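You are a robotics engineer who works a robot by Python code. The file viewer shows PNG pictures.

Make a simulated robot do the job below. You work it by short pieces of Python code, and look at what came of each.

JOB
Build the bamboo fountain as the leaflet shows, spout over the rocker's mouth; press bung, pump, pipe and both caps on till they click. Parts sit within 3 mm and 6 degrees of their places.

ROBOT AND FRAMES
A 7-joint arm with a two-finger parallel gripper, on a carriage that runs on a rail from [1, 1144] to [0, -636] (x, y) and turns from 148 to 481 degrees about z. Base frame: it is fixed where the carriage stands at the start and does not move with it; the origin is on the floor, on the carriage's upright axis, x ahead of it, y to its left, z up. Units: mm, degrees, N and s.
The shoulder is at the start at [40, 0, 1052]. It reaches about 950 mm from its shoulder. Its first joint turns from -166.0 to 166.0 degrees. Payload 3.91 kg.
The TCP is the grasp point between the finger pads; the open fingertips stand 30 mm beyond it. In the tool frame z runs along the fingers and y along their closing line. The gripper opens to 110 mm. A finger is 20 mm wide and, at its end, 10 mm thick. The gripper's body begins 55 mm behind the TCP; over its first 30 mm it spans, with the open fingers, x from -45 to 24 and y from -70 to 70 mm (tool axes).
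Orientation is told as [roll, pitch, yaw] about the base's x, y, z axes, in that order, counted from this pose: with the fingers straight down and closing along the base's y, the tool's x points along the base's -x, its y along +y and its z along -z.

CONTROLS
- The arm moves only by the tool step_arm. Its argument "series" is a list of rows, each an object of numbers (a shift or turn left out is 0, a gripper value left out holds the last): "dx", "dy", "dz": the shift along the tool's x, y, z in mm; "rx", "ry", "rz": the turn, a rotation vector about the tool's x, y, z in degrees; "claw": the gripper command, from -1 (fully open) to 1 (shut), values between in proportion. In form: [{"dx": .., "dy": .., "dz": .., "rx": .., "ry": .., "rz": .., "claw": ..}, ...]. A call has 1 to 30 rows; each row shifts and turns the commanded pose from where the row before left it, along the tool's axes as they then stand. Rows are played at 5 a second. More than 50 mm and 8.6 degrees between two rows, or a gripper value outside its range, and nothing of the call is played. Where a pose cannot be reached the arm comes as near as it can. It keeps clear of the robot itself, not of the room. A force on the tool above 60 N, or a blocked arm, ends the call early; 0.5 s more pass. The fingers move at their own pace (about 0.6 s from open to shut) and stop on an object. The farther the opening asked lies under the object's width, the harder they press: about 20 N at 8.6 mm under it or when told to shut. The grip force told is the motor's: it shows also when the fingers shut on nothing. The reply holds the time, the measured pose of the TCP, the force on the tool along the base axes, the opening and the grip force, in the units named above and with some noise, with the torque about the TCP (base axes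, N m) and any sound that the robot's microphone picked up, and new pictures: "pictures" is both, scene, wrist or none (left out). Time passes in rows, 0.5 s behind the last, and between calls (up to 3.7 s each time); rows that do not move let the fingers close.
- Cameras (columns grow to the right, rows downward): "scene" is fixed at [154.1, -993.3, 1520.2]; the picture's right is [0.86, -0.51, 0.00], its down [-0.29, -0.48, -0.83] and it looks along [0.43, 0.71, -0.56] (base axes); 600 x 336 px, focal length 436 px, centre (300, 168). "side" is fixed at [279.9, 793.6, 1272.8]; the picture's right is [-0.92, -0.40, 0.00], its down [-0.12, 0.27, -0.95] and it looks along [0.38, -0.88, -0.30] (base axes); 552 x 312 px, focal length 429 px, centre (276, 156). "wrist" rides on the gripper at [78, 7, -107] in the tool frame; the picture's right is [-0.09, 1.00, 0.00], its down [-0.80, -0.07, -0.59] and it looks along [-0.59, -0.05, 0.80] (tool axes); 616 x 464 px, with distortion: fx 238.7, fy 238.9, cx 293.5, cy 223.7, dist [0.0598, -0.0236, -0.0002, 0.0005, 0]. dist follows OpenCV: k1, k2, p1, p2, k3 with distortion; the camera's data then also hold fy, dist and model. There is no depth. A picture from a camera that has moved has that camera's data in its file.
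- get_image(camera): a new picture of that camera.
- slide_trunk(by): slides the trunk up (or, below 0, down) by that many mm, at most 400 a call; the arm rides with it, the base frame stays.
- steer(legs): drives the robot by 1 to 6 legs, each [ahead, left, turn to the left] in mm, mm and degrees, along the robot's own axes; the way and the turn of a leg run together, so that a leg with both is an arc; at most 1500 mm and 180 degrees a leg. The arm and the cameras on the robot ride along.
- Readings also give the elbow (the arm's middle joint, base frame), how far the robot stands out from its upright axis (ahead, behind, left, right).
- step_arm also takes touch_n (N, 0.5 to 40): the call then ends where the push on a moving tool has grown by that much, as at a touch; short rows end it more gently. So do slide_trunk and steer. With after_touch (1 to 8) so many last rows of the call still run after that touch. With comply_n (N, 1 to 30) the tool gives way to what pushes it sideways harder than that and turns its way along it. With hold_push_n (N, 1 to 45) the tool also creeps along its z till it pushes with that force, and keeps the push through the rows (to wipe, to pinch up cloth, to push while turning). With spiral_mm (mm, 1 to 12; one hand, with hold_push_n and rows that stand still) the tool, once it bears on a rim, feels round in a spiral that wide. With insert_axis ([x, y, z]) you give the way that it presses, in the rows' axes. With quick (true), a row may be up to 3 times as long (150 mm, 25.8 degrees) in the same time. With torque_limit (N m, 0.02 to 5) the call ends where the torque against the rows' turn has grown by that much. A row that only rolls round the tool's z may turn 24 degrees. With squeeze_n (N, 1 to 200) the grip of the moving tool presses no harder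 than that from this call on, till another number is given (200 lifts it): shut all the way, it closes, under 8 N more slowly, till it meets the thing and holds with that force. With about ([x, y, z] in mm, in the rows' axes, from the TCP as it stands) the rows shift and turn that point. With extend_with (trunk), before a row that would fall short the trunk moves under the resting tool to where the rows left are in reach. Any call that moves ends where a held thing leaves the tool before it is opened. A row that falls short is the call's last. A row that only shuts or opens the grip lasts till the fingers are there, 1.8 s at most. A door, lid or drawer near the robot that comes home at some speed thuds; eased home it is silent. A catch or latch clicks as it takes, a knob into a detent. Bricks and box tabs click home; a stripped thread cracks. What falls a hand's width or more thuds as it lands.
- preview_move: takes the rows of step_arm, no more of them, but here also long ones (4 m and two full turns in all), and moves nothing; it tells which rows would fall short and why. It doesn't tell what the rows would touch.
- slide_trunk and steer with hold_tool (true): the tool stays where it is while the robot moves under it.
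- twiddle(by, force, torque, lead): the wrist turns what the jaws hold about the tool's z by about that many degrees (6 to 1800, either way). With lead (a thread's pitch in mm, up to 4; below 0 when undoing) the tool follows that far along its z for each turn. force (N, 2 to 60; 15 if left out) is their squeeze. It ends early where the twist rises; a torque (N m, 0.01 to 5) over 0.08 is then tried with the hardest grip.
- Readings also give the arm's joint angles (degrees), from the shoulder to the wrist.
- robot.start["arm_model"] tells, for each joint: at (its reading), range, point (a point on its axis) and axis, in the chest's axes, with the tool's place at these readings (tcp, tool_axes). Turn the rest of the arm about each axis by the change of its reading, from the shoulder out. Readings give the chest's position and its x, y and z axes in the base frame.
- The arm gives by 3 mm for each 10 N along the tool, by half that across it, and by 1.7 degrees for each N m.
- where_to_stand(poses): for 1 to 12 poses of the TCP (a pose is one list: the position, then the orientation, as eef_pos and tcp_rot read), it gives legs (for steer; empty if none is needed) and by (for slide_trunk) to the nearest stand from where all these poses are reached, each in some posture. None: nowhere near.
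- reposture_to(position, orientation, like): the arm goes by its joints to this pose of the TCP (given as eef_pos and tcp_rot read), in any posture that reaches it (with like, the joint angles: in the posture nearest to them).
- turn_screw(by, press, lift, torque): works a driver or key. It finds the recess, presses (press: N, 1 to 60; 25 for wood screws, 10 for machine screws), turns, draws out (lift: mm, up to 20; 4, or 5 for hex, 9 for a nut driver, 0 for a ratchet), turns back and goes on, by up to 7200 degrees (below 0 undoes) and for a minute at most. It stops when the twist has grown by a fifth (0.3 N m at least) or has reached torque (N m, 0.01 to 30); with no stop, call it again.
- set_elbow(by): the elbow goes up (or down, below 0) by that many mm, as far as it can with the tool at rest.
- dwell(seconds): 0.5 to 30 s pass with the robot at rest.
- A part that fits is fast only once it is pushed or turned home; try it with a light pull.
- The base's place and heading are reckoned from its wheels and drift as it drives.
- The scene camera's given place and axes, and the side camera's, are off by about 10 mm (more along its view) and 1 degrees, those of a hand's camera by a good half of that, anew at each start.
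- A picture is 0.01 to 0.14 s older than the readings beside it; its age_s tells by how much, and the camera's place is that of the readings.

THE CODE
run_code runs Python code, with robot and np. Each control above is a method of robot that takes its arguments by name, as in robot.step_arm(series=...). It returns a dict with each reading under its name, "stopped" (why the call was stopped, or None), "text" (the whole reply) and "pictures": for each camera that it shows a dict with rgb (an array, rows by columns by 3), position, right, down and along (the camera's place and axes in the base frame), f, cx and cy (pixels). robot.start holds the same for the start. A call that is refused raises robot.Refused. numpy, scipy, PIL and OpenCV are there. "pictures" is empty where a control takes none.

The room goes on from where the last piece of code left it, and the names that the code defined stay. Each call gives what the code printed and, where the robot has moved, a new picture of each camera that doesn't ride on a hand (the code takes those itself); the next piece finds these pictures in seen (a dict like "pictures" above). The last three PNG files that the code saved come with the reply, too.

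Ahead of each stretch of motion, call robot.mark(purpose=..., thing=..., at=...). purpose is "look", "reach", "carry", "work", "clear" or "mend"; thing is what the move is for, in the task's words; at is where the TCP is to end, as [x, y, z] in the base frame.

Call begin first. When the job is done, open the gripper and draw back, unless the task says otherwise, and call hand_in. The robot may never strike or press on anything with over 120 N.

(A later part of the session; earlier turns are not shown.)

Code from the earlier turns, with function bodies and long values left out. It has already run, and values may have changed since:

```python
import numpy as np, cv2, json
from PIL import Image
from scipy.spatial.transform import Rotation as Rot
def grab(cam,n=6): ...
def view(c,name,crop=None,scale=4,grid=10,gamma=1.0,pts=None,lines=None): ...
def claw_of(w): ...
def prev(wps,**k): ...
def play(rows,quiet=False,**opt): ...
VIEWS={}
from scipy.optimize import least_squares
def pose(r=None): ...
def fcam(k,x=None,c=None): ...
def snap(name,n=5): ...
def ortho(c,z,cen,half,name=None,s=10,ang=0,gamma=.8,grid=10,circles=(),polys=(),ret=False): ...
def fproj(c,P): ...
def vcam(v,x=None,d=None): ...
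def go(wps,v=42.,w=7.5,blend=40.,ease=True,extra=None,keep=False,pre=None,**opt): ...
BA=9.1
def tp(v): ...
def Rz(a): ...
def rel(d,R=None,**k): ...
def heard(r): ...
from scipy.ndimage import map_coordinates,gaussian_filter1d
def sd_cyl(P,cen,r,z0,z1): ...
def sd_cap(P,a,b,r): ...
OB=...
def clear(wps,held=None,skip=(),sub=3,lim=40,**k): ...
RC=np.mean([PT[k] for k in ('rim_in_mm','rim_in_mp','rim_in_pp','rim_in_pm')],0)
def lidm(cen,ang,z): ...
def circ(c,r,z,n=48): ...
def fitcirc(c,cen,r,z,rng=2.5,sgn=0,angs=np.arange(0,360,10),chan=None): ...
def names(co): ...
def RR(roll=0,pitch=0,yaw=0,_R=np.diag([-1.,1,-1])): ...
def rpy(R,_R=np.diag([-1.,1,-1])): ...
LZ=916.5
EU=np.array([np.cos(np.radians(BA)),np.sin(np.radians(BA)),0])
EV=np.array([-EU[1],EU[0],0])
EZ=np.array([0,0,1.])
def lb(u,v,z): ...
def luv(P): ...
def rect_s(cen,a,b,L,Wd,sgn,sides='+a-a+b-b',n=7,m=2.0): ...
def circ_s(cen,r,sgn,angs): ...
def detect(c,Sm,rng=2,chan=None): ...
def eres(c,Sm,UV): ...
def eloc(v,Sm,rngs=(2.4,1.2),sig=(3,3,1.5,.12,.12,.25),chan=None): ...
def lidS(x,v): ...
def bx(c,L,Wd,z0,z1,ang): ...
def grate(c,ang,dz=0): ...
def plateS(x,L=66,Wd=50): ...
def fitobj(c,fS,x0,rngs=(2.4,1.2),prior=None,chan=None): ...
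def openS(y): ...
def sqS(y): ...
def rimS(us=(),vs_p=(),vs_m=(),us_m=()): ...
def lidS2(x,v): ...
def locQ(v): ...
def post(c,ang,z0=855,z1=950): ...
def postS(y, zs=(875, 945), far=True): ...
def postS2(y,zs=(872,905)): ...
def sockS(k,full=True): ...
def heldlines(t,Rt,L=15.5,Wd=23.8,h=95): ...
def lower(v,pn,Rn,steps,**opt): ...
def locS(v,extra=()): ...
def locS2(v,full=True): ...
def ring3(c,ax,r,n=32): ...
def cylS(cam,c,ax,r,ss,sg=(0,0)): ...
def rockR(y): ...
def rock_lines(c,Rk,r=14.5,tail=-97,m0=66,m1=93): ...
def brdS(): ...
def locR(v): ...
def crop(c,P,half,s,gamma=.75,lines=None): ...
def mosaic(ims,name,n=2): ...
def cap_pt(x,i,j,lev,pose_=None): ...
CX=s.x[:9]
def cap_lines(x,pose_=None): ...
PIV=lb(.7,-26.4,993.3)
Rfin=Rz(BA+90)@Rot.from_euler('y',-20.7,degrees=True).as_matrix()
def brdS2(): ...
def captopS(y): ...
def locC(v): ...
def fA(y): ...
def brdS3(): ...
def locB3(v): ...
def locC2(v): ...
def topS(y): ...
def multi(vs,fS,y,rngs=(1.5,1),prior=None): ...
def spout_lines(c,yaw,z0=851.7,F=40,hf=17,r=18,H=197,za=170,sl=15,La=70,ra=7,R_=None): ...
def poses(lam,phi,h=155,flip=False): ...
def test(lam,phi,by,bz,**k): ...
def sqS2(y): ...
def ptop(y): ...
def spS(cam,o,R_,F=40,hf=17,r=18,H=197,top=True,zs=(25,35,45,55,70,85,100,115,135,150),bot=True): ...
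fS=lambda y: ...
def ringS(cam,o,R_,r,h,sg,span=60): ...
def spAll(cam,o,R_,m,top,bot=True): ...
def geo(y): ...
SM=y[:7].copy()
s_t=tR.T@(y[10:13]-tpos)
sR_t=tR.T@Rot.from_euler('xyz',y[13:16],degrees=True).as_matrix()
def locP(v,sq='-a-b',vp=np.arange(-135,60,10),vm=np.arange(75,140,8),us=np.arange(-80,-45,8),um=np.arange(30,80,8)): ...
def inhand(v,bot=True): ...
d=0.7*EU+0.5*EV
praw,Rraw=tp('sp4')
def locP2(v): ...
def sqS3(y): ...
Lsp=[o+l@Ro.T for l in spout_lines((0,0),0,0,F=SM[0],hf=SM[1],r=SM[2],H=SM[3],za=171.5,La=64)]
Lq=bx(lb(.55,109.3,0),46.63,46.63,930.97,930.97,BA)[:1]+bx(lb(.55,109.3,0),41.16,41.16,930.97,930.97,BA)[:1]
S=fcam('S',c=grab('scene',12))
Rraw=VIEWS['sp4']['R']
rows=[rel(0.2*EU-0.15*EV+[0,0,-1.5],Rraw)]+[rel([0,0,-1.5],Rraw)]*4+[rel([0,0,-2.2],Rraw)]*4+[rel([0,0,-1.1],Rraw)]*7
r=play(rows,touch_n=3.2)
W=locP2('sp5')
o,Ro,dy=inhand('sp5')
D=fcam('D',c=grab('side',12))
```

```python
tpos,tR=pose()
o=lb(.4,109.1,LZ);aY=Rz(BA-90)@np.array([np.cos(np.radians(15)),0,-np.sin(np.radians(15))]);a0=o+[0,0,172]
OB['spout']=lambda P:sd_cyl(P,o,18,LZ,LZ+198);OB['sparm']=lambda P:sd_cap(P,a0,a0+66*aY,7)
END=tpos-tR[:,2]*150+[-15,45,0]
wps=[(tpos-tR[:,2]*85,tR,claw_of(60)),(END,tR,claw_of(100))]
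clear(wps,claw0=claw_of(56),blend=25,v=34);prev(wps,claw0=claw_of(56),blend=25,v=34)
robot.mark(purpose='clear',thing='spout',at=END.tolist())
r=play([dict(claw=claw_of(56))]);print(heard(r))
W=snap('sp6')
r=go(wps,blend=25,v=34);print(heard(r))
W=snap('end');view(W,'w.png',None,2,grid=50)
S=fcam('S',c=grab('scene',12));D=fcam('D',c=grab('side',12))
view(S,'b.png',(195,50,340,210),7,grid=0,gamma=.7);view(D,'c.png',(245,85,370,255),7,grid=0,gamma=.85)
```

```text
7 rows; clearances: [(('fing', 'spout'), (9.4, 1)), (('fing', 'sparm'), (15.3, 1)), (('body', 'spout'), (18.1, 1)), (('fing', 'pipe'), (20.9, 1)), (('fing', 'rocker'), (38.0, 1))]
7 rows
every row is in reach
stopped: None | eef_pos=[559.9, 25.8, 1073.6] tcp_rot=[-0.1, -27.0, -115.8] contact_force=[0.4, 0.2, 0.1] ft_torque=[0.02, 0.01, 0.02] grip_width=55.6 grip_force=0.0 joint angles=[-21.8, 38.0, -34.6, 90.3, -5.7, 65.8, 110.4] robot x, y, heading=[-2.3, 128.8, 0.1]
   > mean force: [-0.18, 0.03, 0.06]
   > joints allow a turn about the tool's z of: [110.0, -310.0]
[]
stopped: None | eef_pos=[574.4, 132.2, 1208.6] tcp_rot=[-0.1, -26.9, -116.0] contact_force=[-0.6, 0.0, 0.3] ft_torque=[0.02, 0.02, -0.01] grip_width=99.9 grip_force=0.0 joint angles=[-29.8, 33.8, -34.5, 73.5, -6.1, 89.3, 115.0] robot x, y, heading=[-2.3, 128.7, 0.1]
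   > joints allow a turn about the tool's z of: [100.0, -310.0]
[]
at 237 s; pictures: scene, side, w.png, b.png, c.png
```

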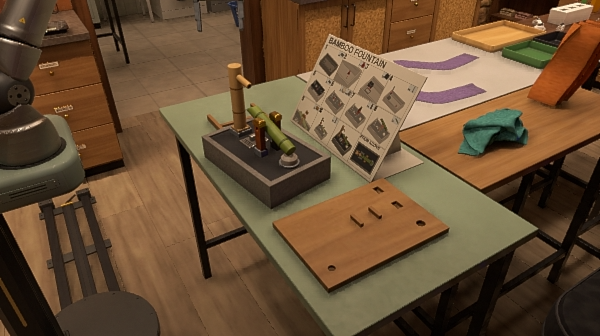

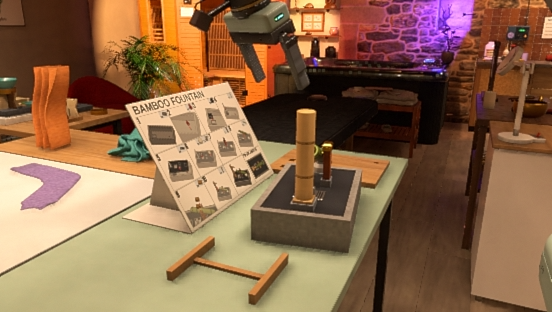

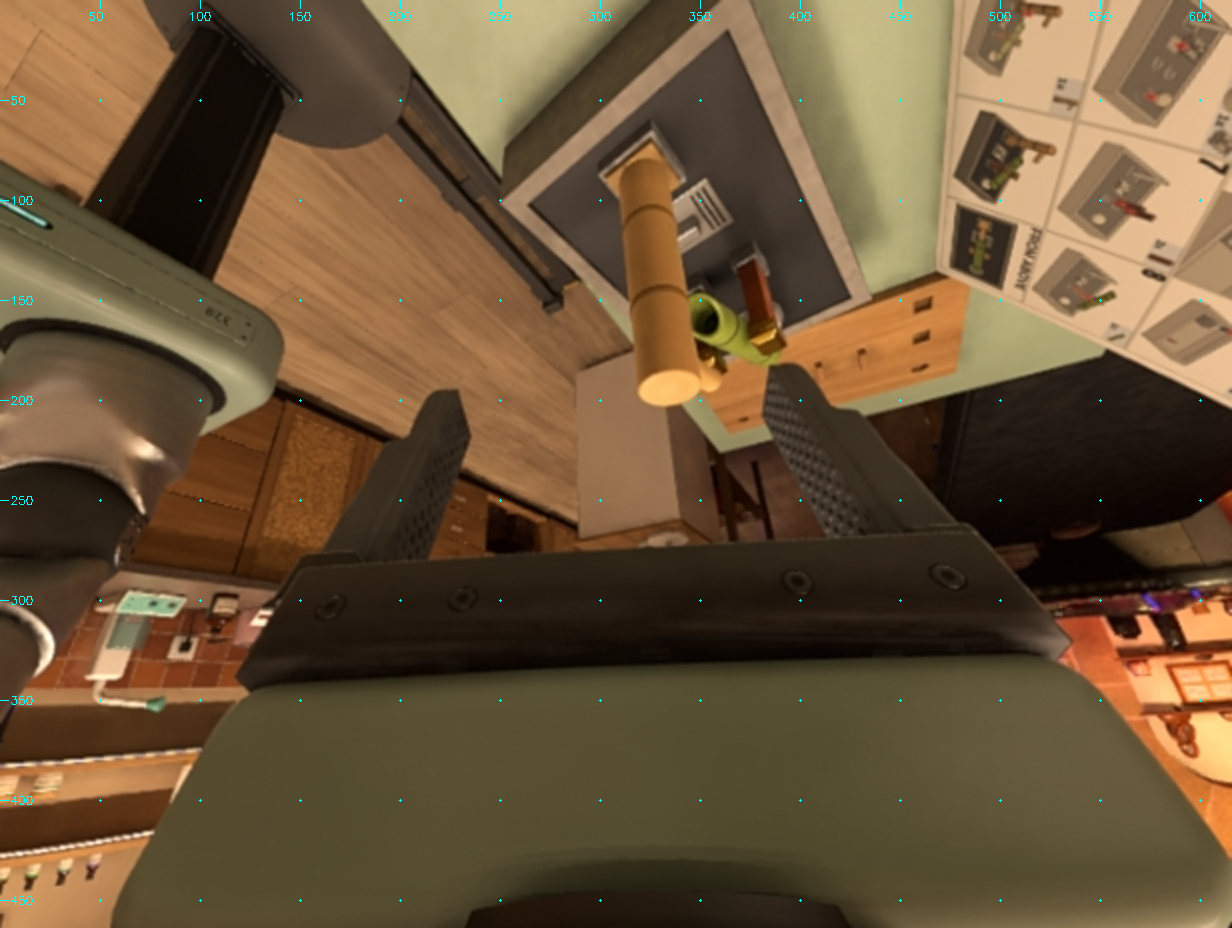

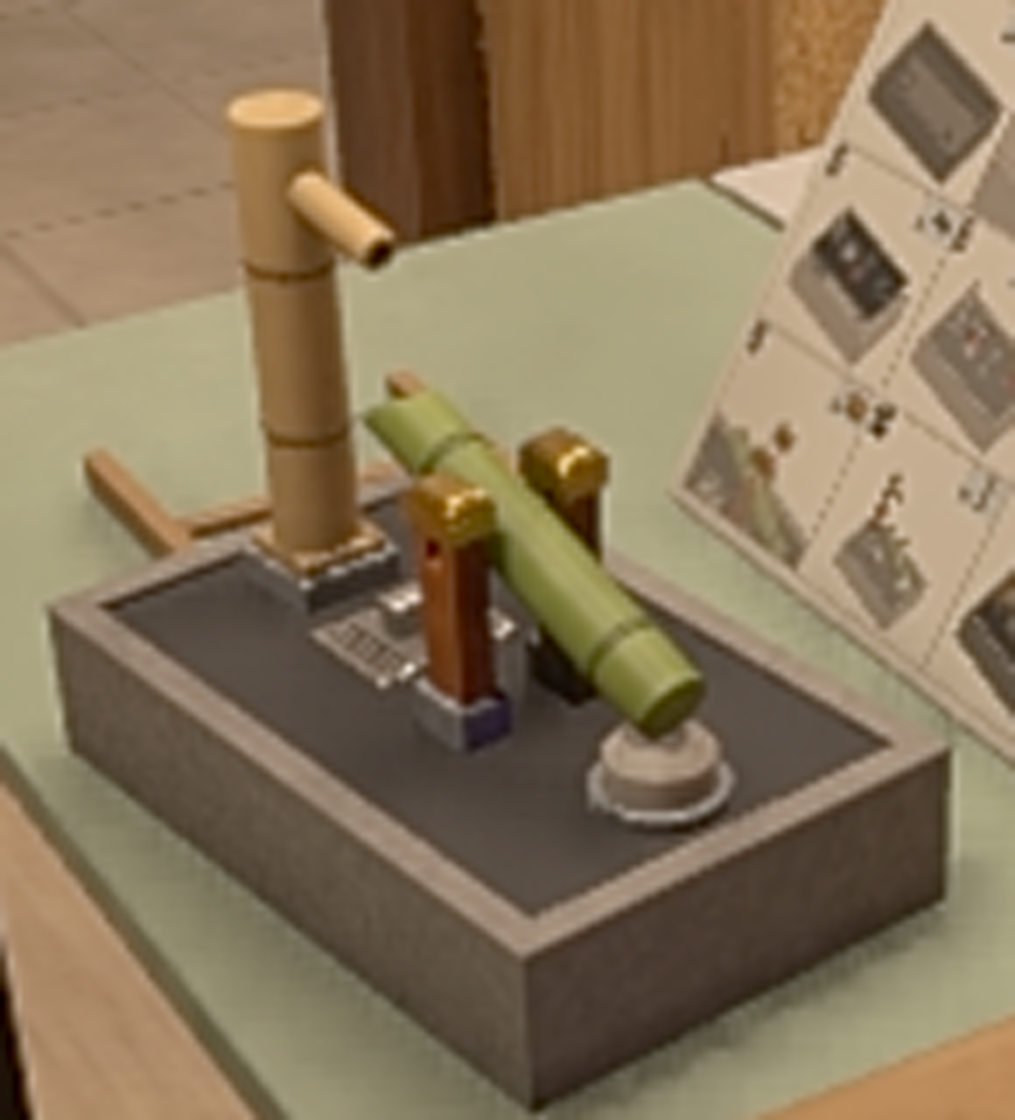

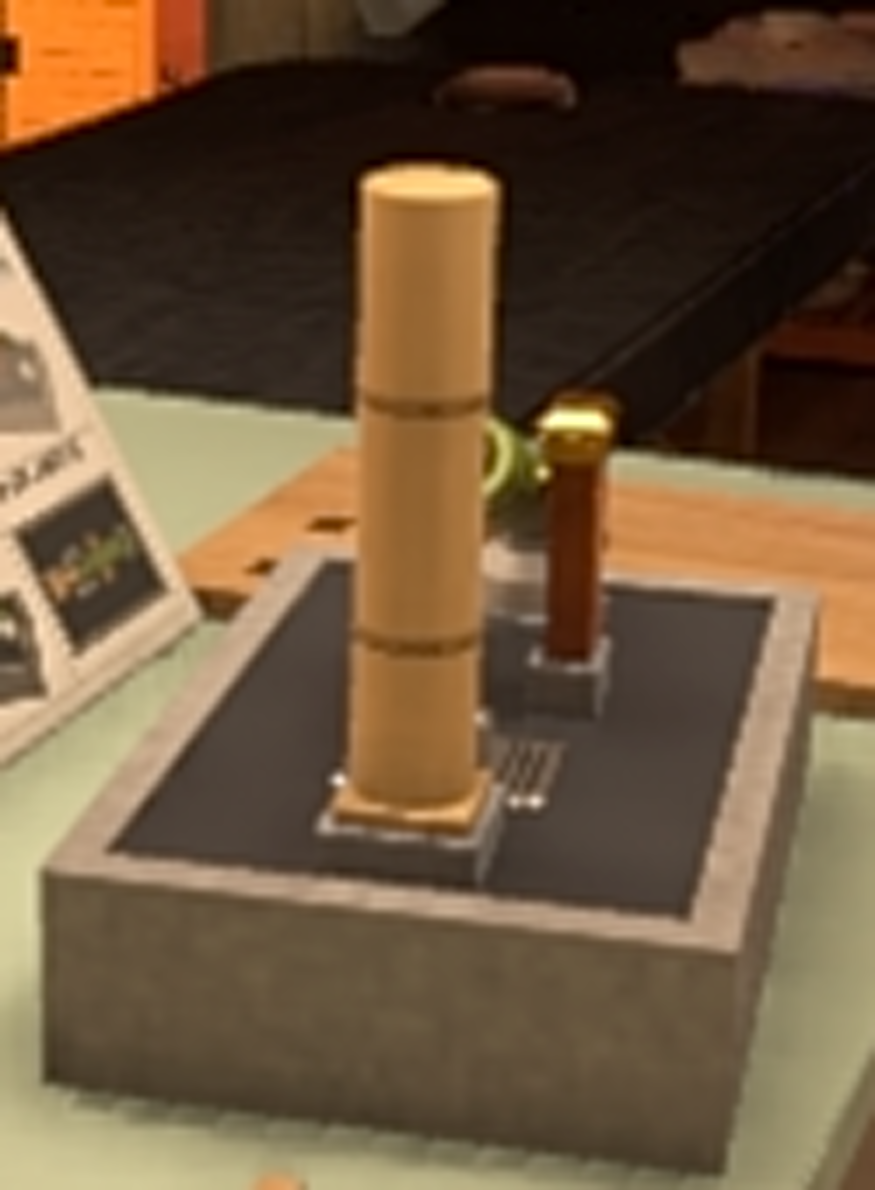

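```python
o=lb(.45,109.2,916.8);Ro=Rz(BA-90)
Lsp=[o+l@Ro.T for l in spout_lines((0,0),0,0,F=SM[0],hf=SM[1],r=SM[2],H=197.3,za=171.5,La=64)]+[circ(o,18,o[2]+h) for h in (68,138)]
Lr=rock_lines(PIV,Rfin,14.2,-99.7,62,89)
Lc=cap_lines(CX,[*lb(-25.9,-25.7,0)[:2],BA+90,1005])[:3]+cap_lines(CX,[*lb(26.4,-25.5,0)[:2],BA+90,1005])[:3]
Lb=bx(RC,169.7,289.6,921.1,921.1,BA)[:1]
A_=Lsp[1:2]+Lsp[7:]+Lr[:1]+Lr[3:4]+Lc+Lb
view(S,'b.png',(200,55,335,195),9,grid=0,gamma=.7,lines=[fproj(S,l) for l in A_])
view(D,'c.png',(280,100,345,220),11,grid=0,gamma=.85,lines=[fproj(D,l) for l in Lsp[1:2]+Lsp[7:8]+Lsp[-2:]])
a=VIEWS['sp5']['rgb'][20:130,255:340];b=VIEWS['sp6']['rgb'][20:130,255:340]
Image.fromarray(cv2.resize(np.hstack([a,b]),None,fx=8,fy=8,interpolation=cv2.INTER_CUBIC)).save('a.png')
for h in (68,138):
    d_=np.array(D['position'])-o;d_[2]=0;d_/=np.linalg.norm(d_);hs=np.arange(h-10,h+10,.2);uv=fproj(D,o+d_*18+hs[:,None]*EZ);g=map_coordinates(D['rgb'][...,1].astype(float),[uv[:,1],uv[:,0]],order=3);print('band',h,hs[np.argmin(g)].round(1))
```

```text
band 68 69.8
band 138 140.0
at 237 s; pictures: b.png, c.png, a.png
```

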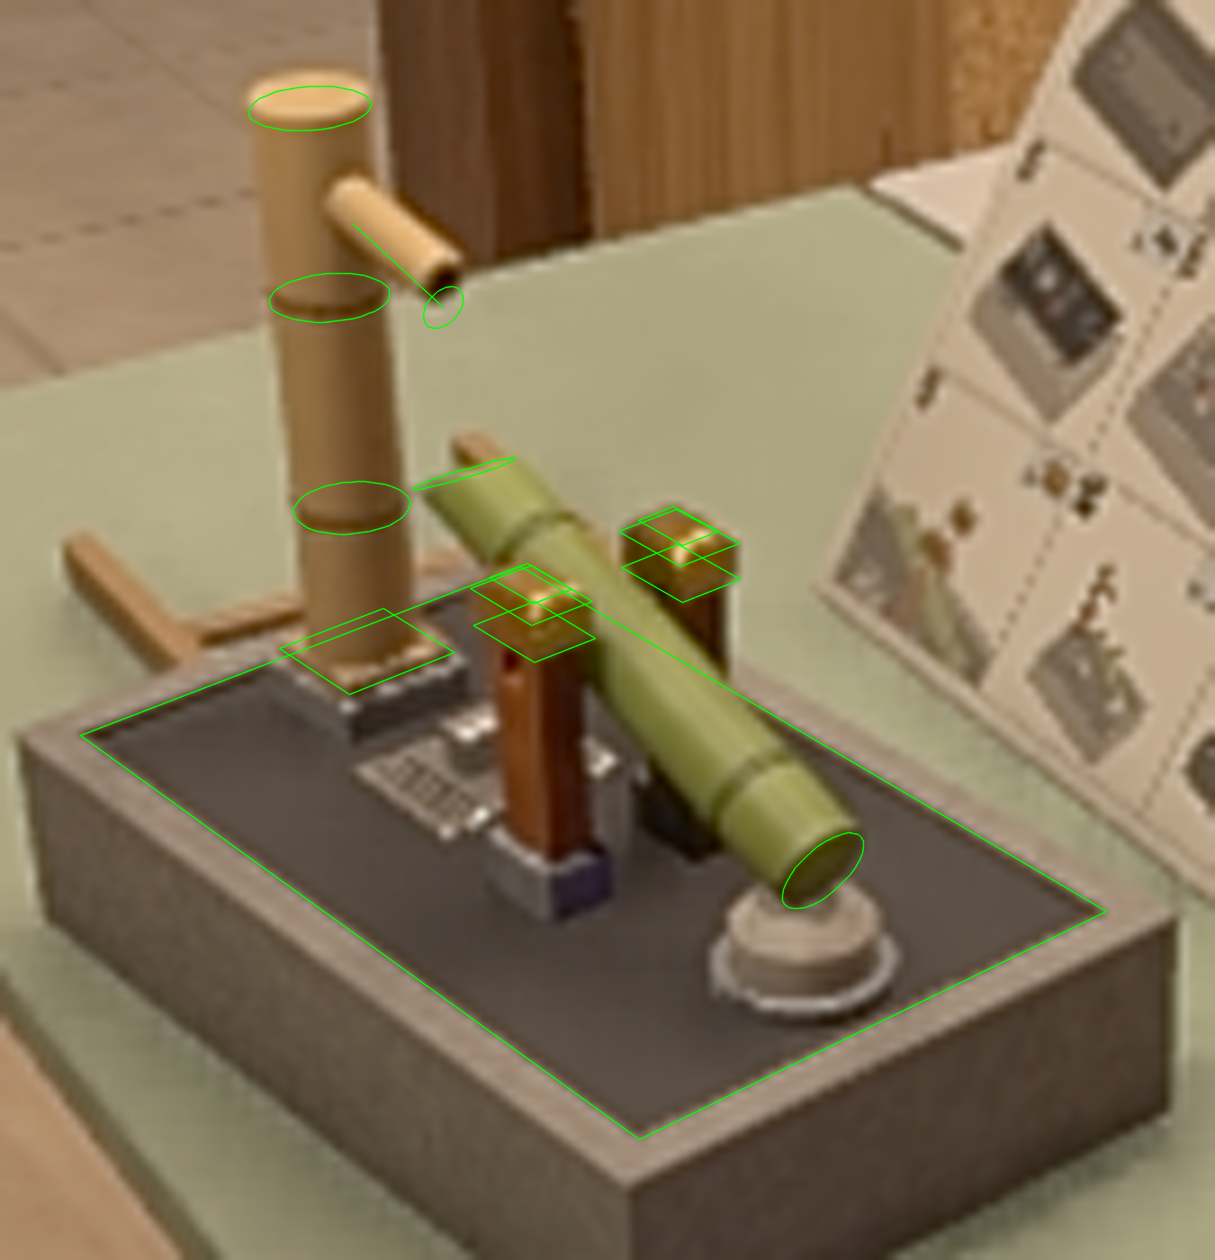

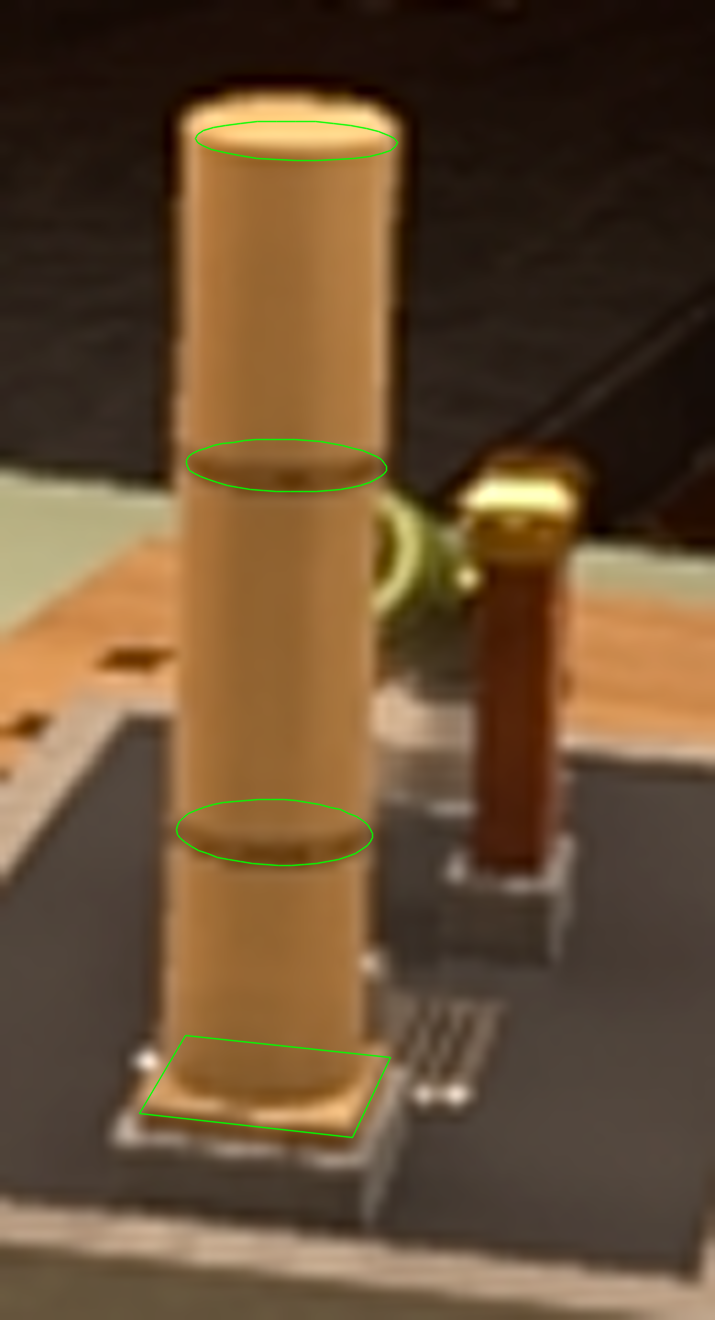

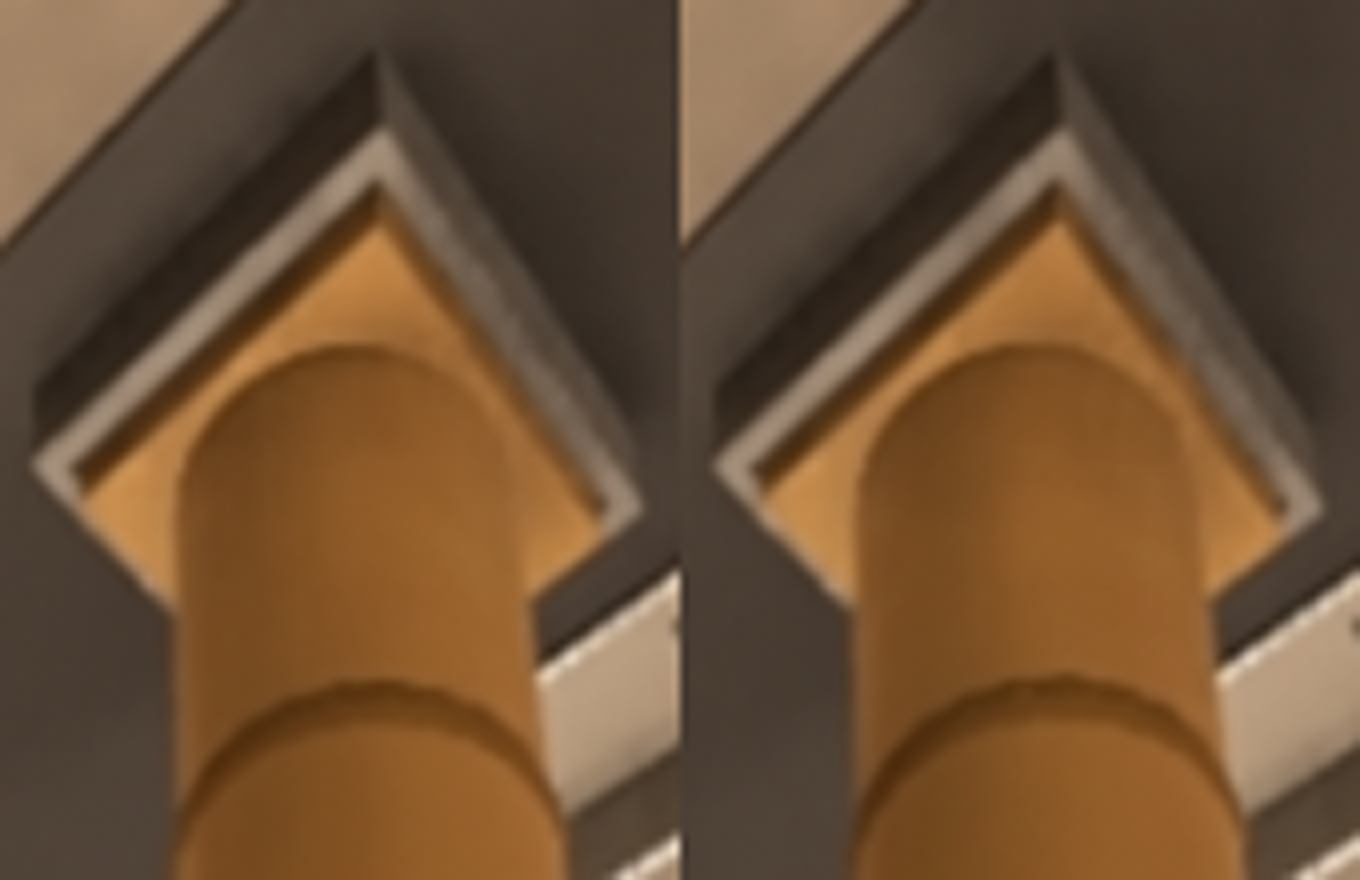

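```python
D=fcam('D',c=grab('side',30));S=fcam('S',c=grab('scene',30))
def prof(c,pts,zs,ch=(1/3,1/3,1/3)):
    g=c['rgb'].astype(float)@np.array(ch);out=[]
    for p_ in pts:
        uv=fproj(c,np.array([[p_[0],p_[1],z] for z in zs]));out.append(map_coordinates(g,[uv[:,1],uv[:,0]],order=3))
    return np.mean(out,0)
zs=np.arange(908,945,.1)
def edges(f):
    d=gaussian_filter1d(f,3,order=1)*10;return [(round(float(zs[i]),1),round(float(d[i]),1)) for i in range(1,len(d)-1) if abs(d[i])>1.5 and abs(d[i])>=abs(d[i-1]) and abs(d[i])>abs(d[i+1])]
print('side, socket face ',edges(prof(D,[lb(.55+t,109.3+23.3,0) for t in np.linspace(-19,19,20)],zs)))
print('side, foot face   ',edges(prof(D,[lb(.5+t,109.2+20,0) for t in np.linspace(-17,17,20)],zs)))
print('scene, socket -v  ',edges(prof(S,[lb(.55+t,109.3-23.3,0) for t in np.linspace(-19,15,20)],zs)))
print('scene, foot -v    ',edges(prof(S,[lb(.5+t,109.2-20,0) for t in np.linspace(-17,17,20)],zs)))
W=vcam('sp4');print('wrist socket +v face',edges(prof(W,[lb(.44+t,109.11+23.3,0) for t in np.linspace(-19,19,20)],zs)))
W=vcam('post6');print('wrist socket -v face',edges(prof(W,[lb(.55+t,109.2-23.3,0) for t in np.linspace(-19,19,20)],zs)))
W=vcam('sp5');print('wrist foot +v face',edges(prof(W,[lb(.44+t,109.11+20,0) for t in np.linspace(-15,15,20)],zs)))
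print('wrist foot +u face',edges(prof(W,[lb(.44+20,109.11+t,0) for t in np.linspace(-15,15,20)],zs)))
# foot height while it stood on the table / hung in the air
zs=np.arange(845,880,.1);W=vcam('sp1');e=Rz(65.45)
print('on table, -x face',edges(prof(W,[np.r_[839.6,210.9,0]-e[:,0]*20+e[:,1]*t for t in np.linspace(-15,15,20)],zs)))
```

```text
side, socket face  [(908.5, 17.8), (911.8, 2.3), (915.3, -34.0), (920.0, 4.2), (929.6, 23.5), (932.8, -22.3), (937.1, 32.4), (940.5, -19.4), (944.5, 3.6)]
side, foot face    [(910.2, 2.1), (913.7, -33.6), (918.5, 4.2), (928.1, 22.5), (931.3, -22.0), (935.6, 34.0), (939.0, -21.1), (943.8, 3.0)]
scene, socket -v   [(910.0, -11.4), (918.3, -6.2), (930.5, 18.9), (934.8, -19.1), (939.1, 22.6), (943.5, -15.3)]
scene, foot -v     [(908.6, -10.0), (916.1, -6.2), (928.4, 18.8), (932.7, -19.0), (937.0, 22.6), (941.5, -15.3)]
wrist socket +v face [(917.7, -6.6), (930.4, 18.4), (938.2, -25.2), (941.6, 15.5)]
wrist socket -v face [(916.6, -12.6), (926.1, -1.5), (929.7, 46.5), (934.7, -42.6), (938.6, 7.0), (942.7, -1.9)]
wrist foot +v face [(909.3, -6.0), (922.6, 28.4), (929.9, -27.9), (936.8, 26.4), (942.7, -9.2)]
wrist foot +u face [(918.2, 5.4), (928.2, -4.5), (937.2, 7.6), (944.1, -2.5)]
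on table, -x face [(845.6, -1.9), (852.0, -11.0), (857.3, 1.6), (869.3, 14.1), (874.9, -5.9)]
at 237 s; pictures: none, as the robot has not moved
```

```python
vs_=['grate2','grate4','capB2','post6','capA2','caps_done2']
c0=lb(.55,109.3,916.65)
ims=[]
for v in vs_:
    c_=vcam(v);im=ortho(c_,916.65,c0,(25,25),None,s=10,ang=BA,grid=5,gamma=.55,circles=[(0,0,11.3)],polys=[[(-20.6,-20.6),(20.6,-20.6),(20.6,20.6),(-20.6,20.6)]],ret=True)
    cp=luv(np.array(c_['position']))-luv(c0);cv2.putText(im,f'{v} du/dz {cp[0]/cp[2]:.2f} dv/dz {cp[1]/cp[2]:.2f}',(30,490),0,.55,(255,255,255),1);ims.append(im)
mosaic(ims,'a.png',3)
```

```text
at 237 s; pictures: a.png
```

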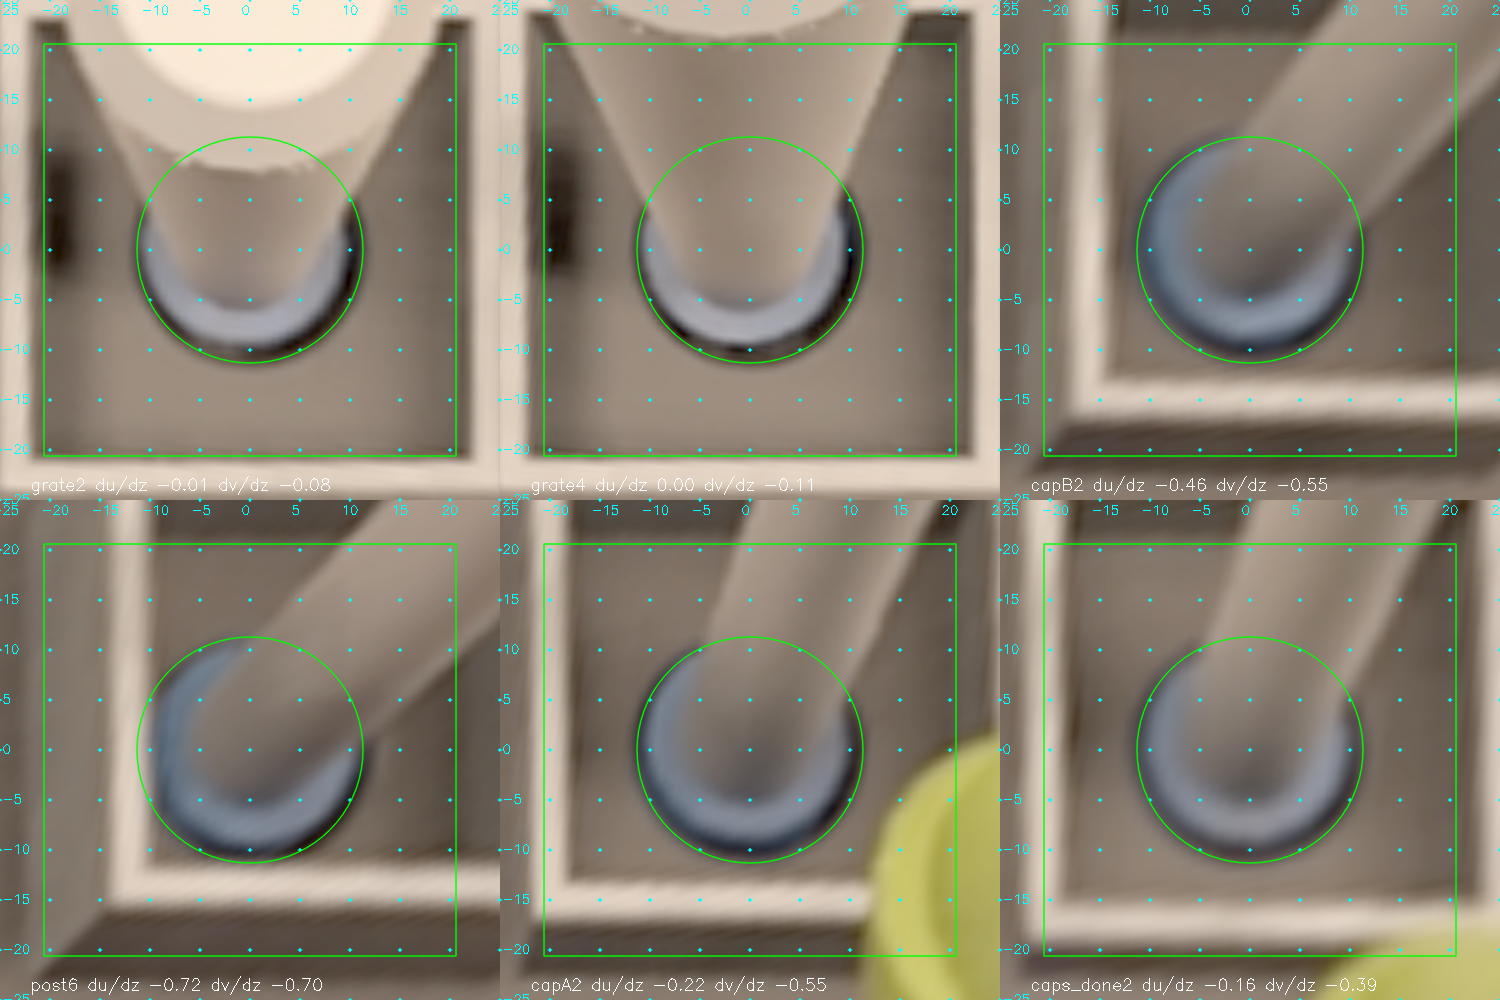

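```python
def colS(y,cam):
    cp=luv(np.array(cam['position']));a0=np.degrees(np.arctan2(cp[1]-109.3,cp[0]-.5))+BA
    c=lb(y[0],y[1],y[2])
    return circ_s(c,y[3],1,a0+np.arange(-60,61,12))+circ_s(c,y[4],-1,a0+np.arange(-84,85,12))
blue=(-1,0,1.1)
y=np.array([0,109.8,918.5,7,10]);vv=['grate2','grate3','grate4','capB2','capB3','capB4','post6','capA2','capA4','caps_done2']
for rng in (1.5,1.2):
    UV={}
    for v in vv:
        Sm=colS(y,vcam(v));UV[v]=np.vstack([detect(vcam(v),Sm[:11],rng,blue),detect(vcam(v),Sm[11:],rng)])
    s=least_squares(lambda y:np.concatenate([eres(vcam(v),colS(y,vcam(v)),UV[v])/.3 for v in vv]),y,loss='soft_l1');y=s.x
print('collar',y,np.sqrt(np.diag(np.linalg.inv(s.jac.T@s.jac))),np.std(s.fun))
def holeS(y,cam):
    cp=luv(np.array(cam['position']));a0=np.degrees(np.arctan2(cp[1]-109.3,cp[0]-.5))+BA
    return circ_s(lb(y[0],y[1],y[2]),y[3],1,a0+np.arange(-84,85,12))
yh=np.array([.55,109.3,916.65,11.3]);vv2=[v for v in vv if v!='post6']
for rng in (1.,.8):
    UV={v:detect(vcam(v),holeS(yh,vcam(v)),rng) for v in vv2}
    s=least_squares(lambda y:np.concatenate([eres(vcam(v),holeS(y,vcam(v)),UV[v])/.3 for v in vv2]),yh,loss='soft_l1');yh=s.x
print('hole',yh,np.sqrt(np.diag(np.linalg.inv(s.jac.T@s.jac))),np.std(s.fun))
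Pc=lb(0,109.8,905)
ims=[]
for v in ('pipe10','pipe13','pipe17','pipe15'):
    c_=vcam(v);ims.append(crop(c_,Pc,62,5,gamma=.6,lines=[circ(Pc,10,918.7)]))
mosaic(ims,'a.png')
```

```text
collar [ -0.01 109.71 918.06   6.69   9.85] [0.03 0.06 0.08 0.05 0.04] 0.8245911071851244
hole [  0.39 109.41 917.27  11.75] [0.04 0.07 0.12 0.05] 0.5993947855858306
at 237 s; pictures: t.png, a.png
```

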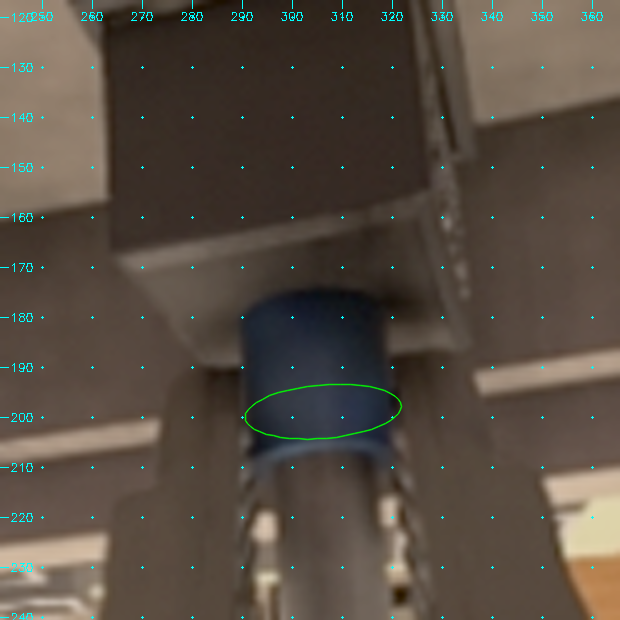

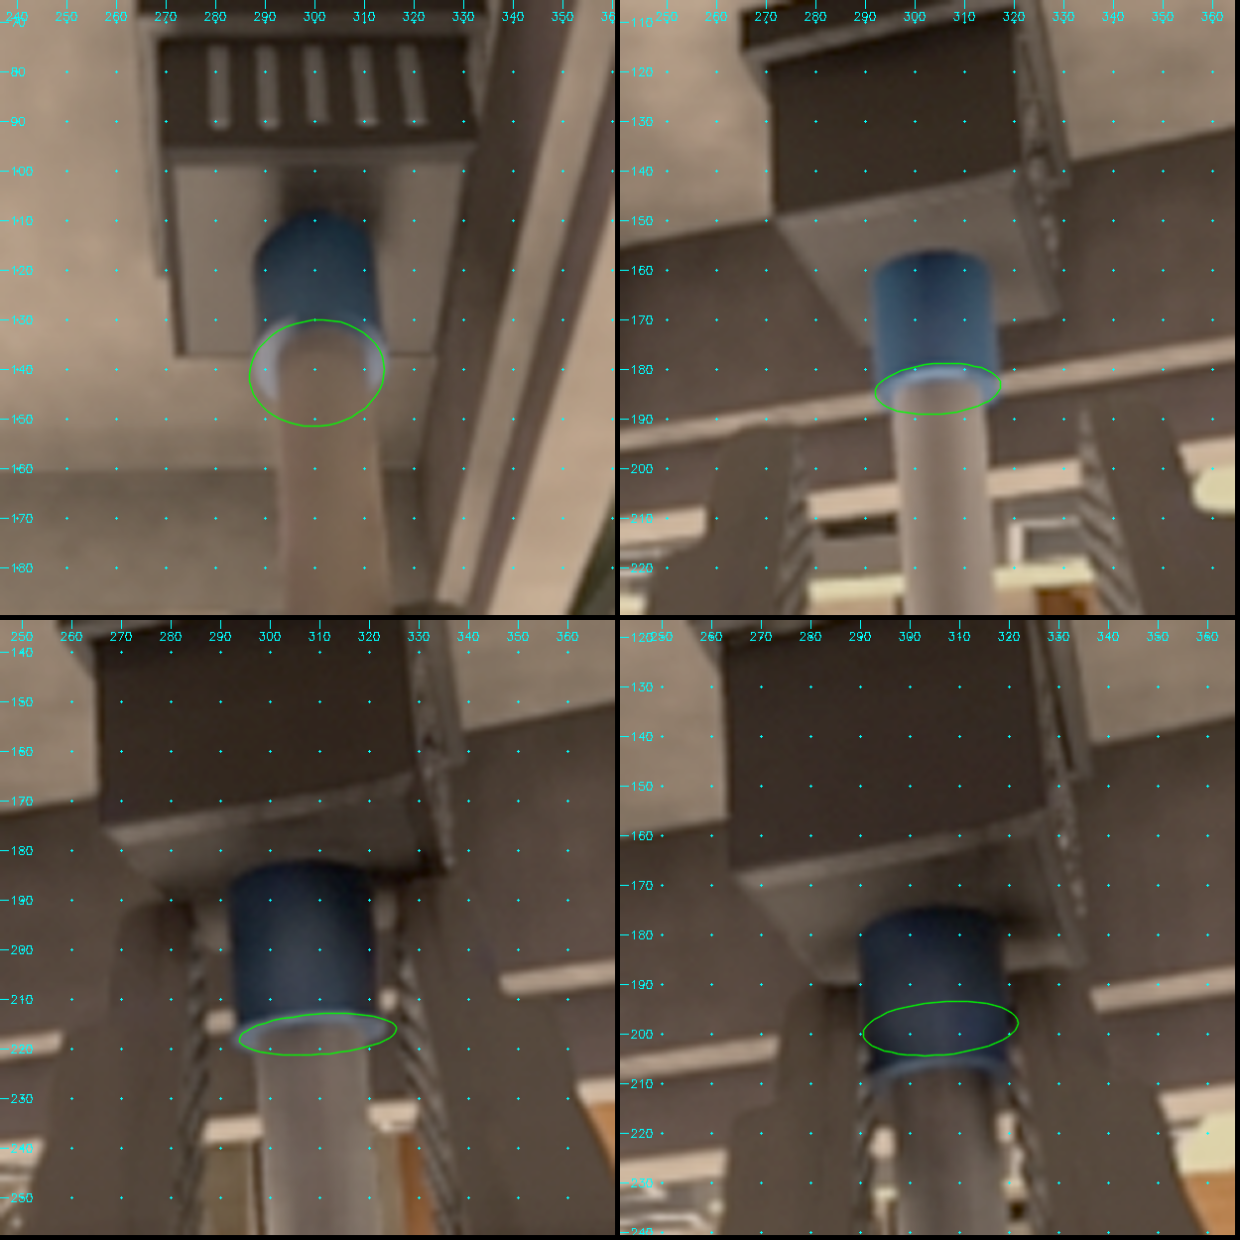

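Request:
hand_in()

```text
Handed in.
```

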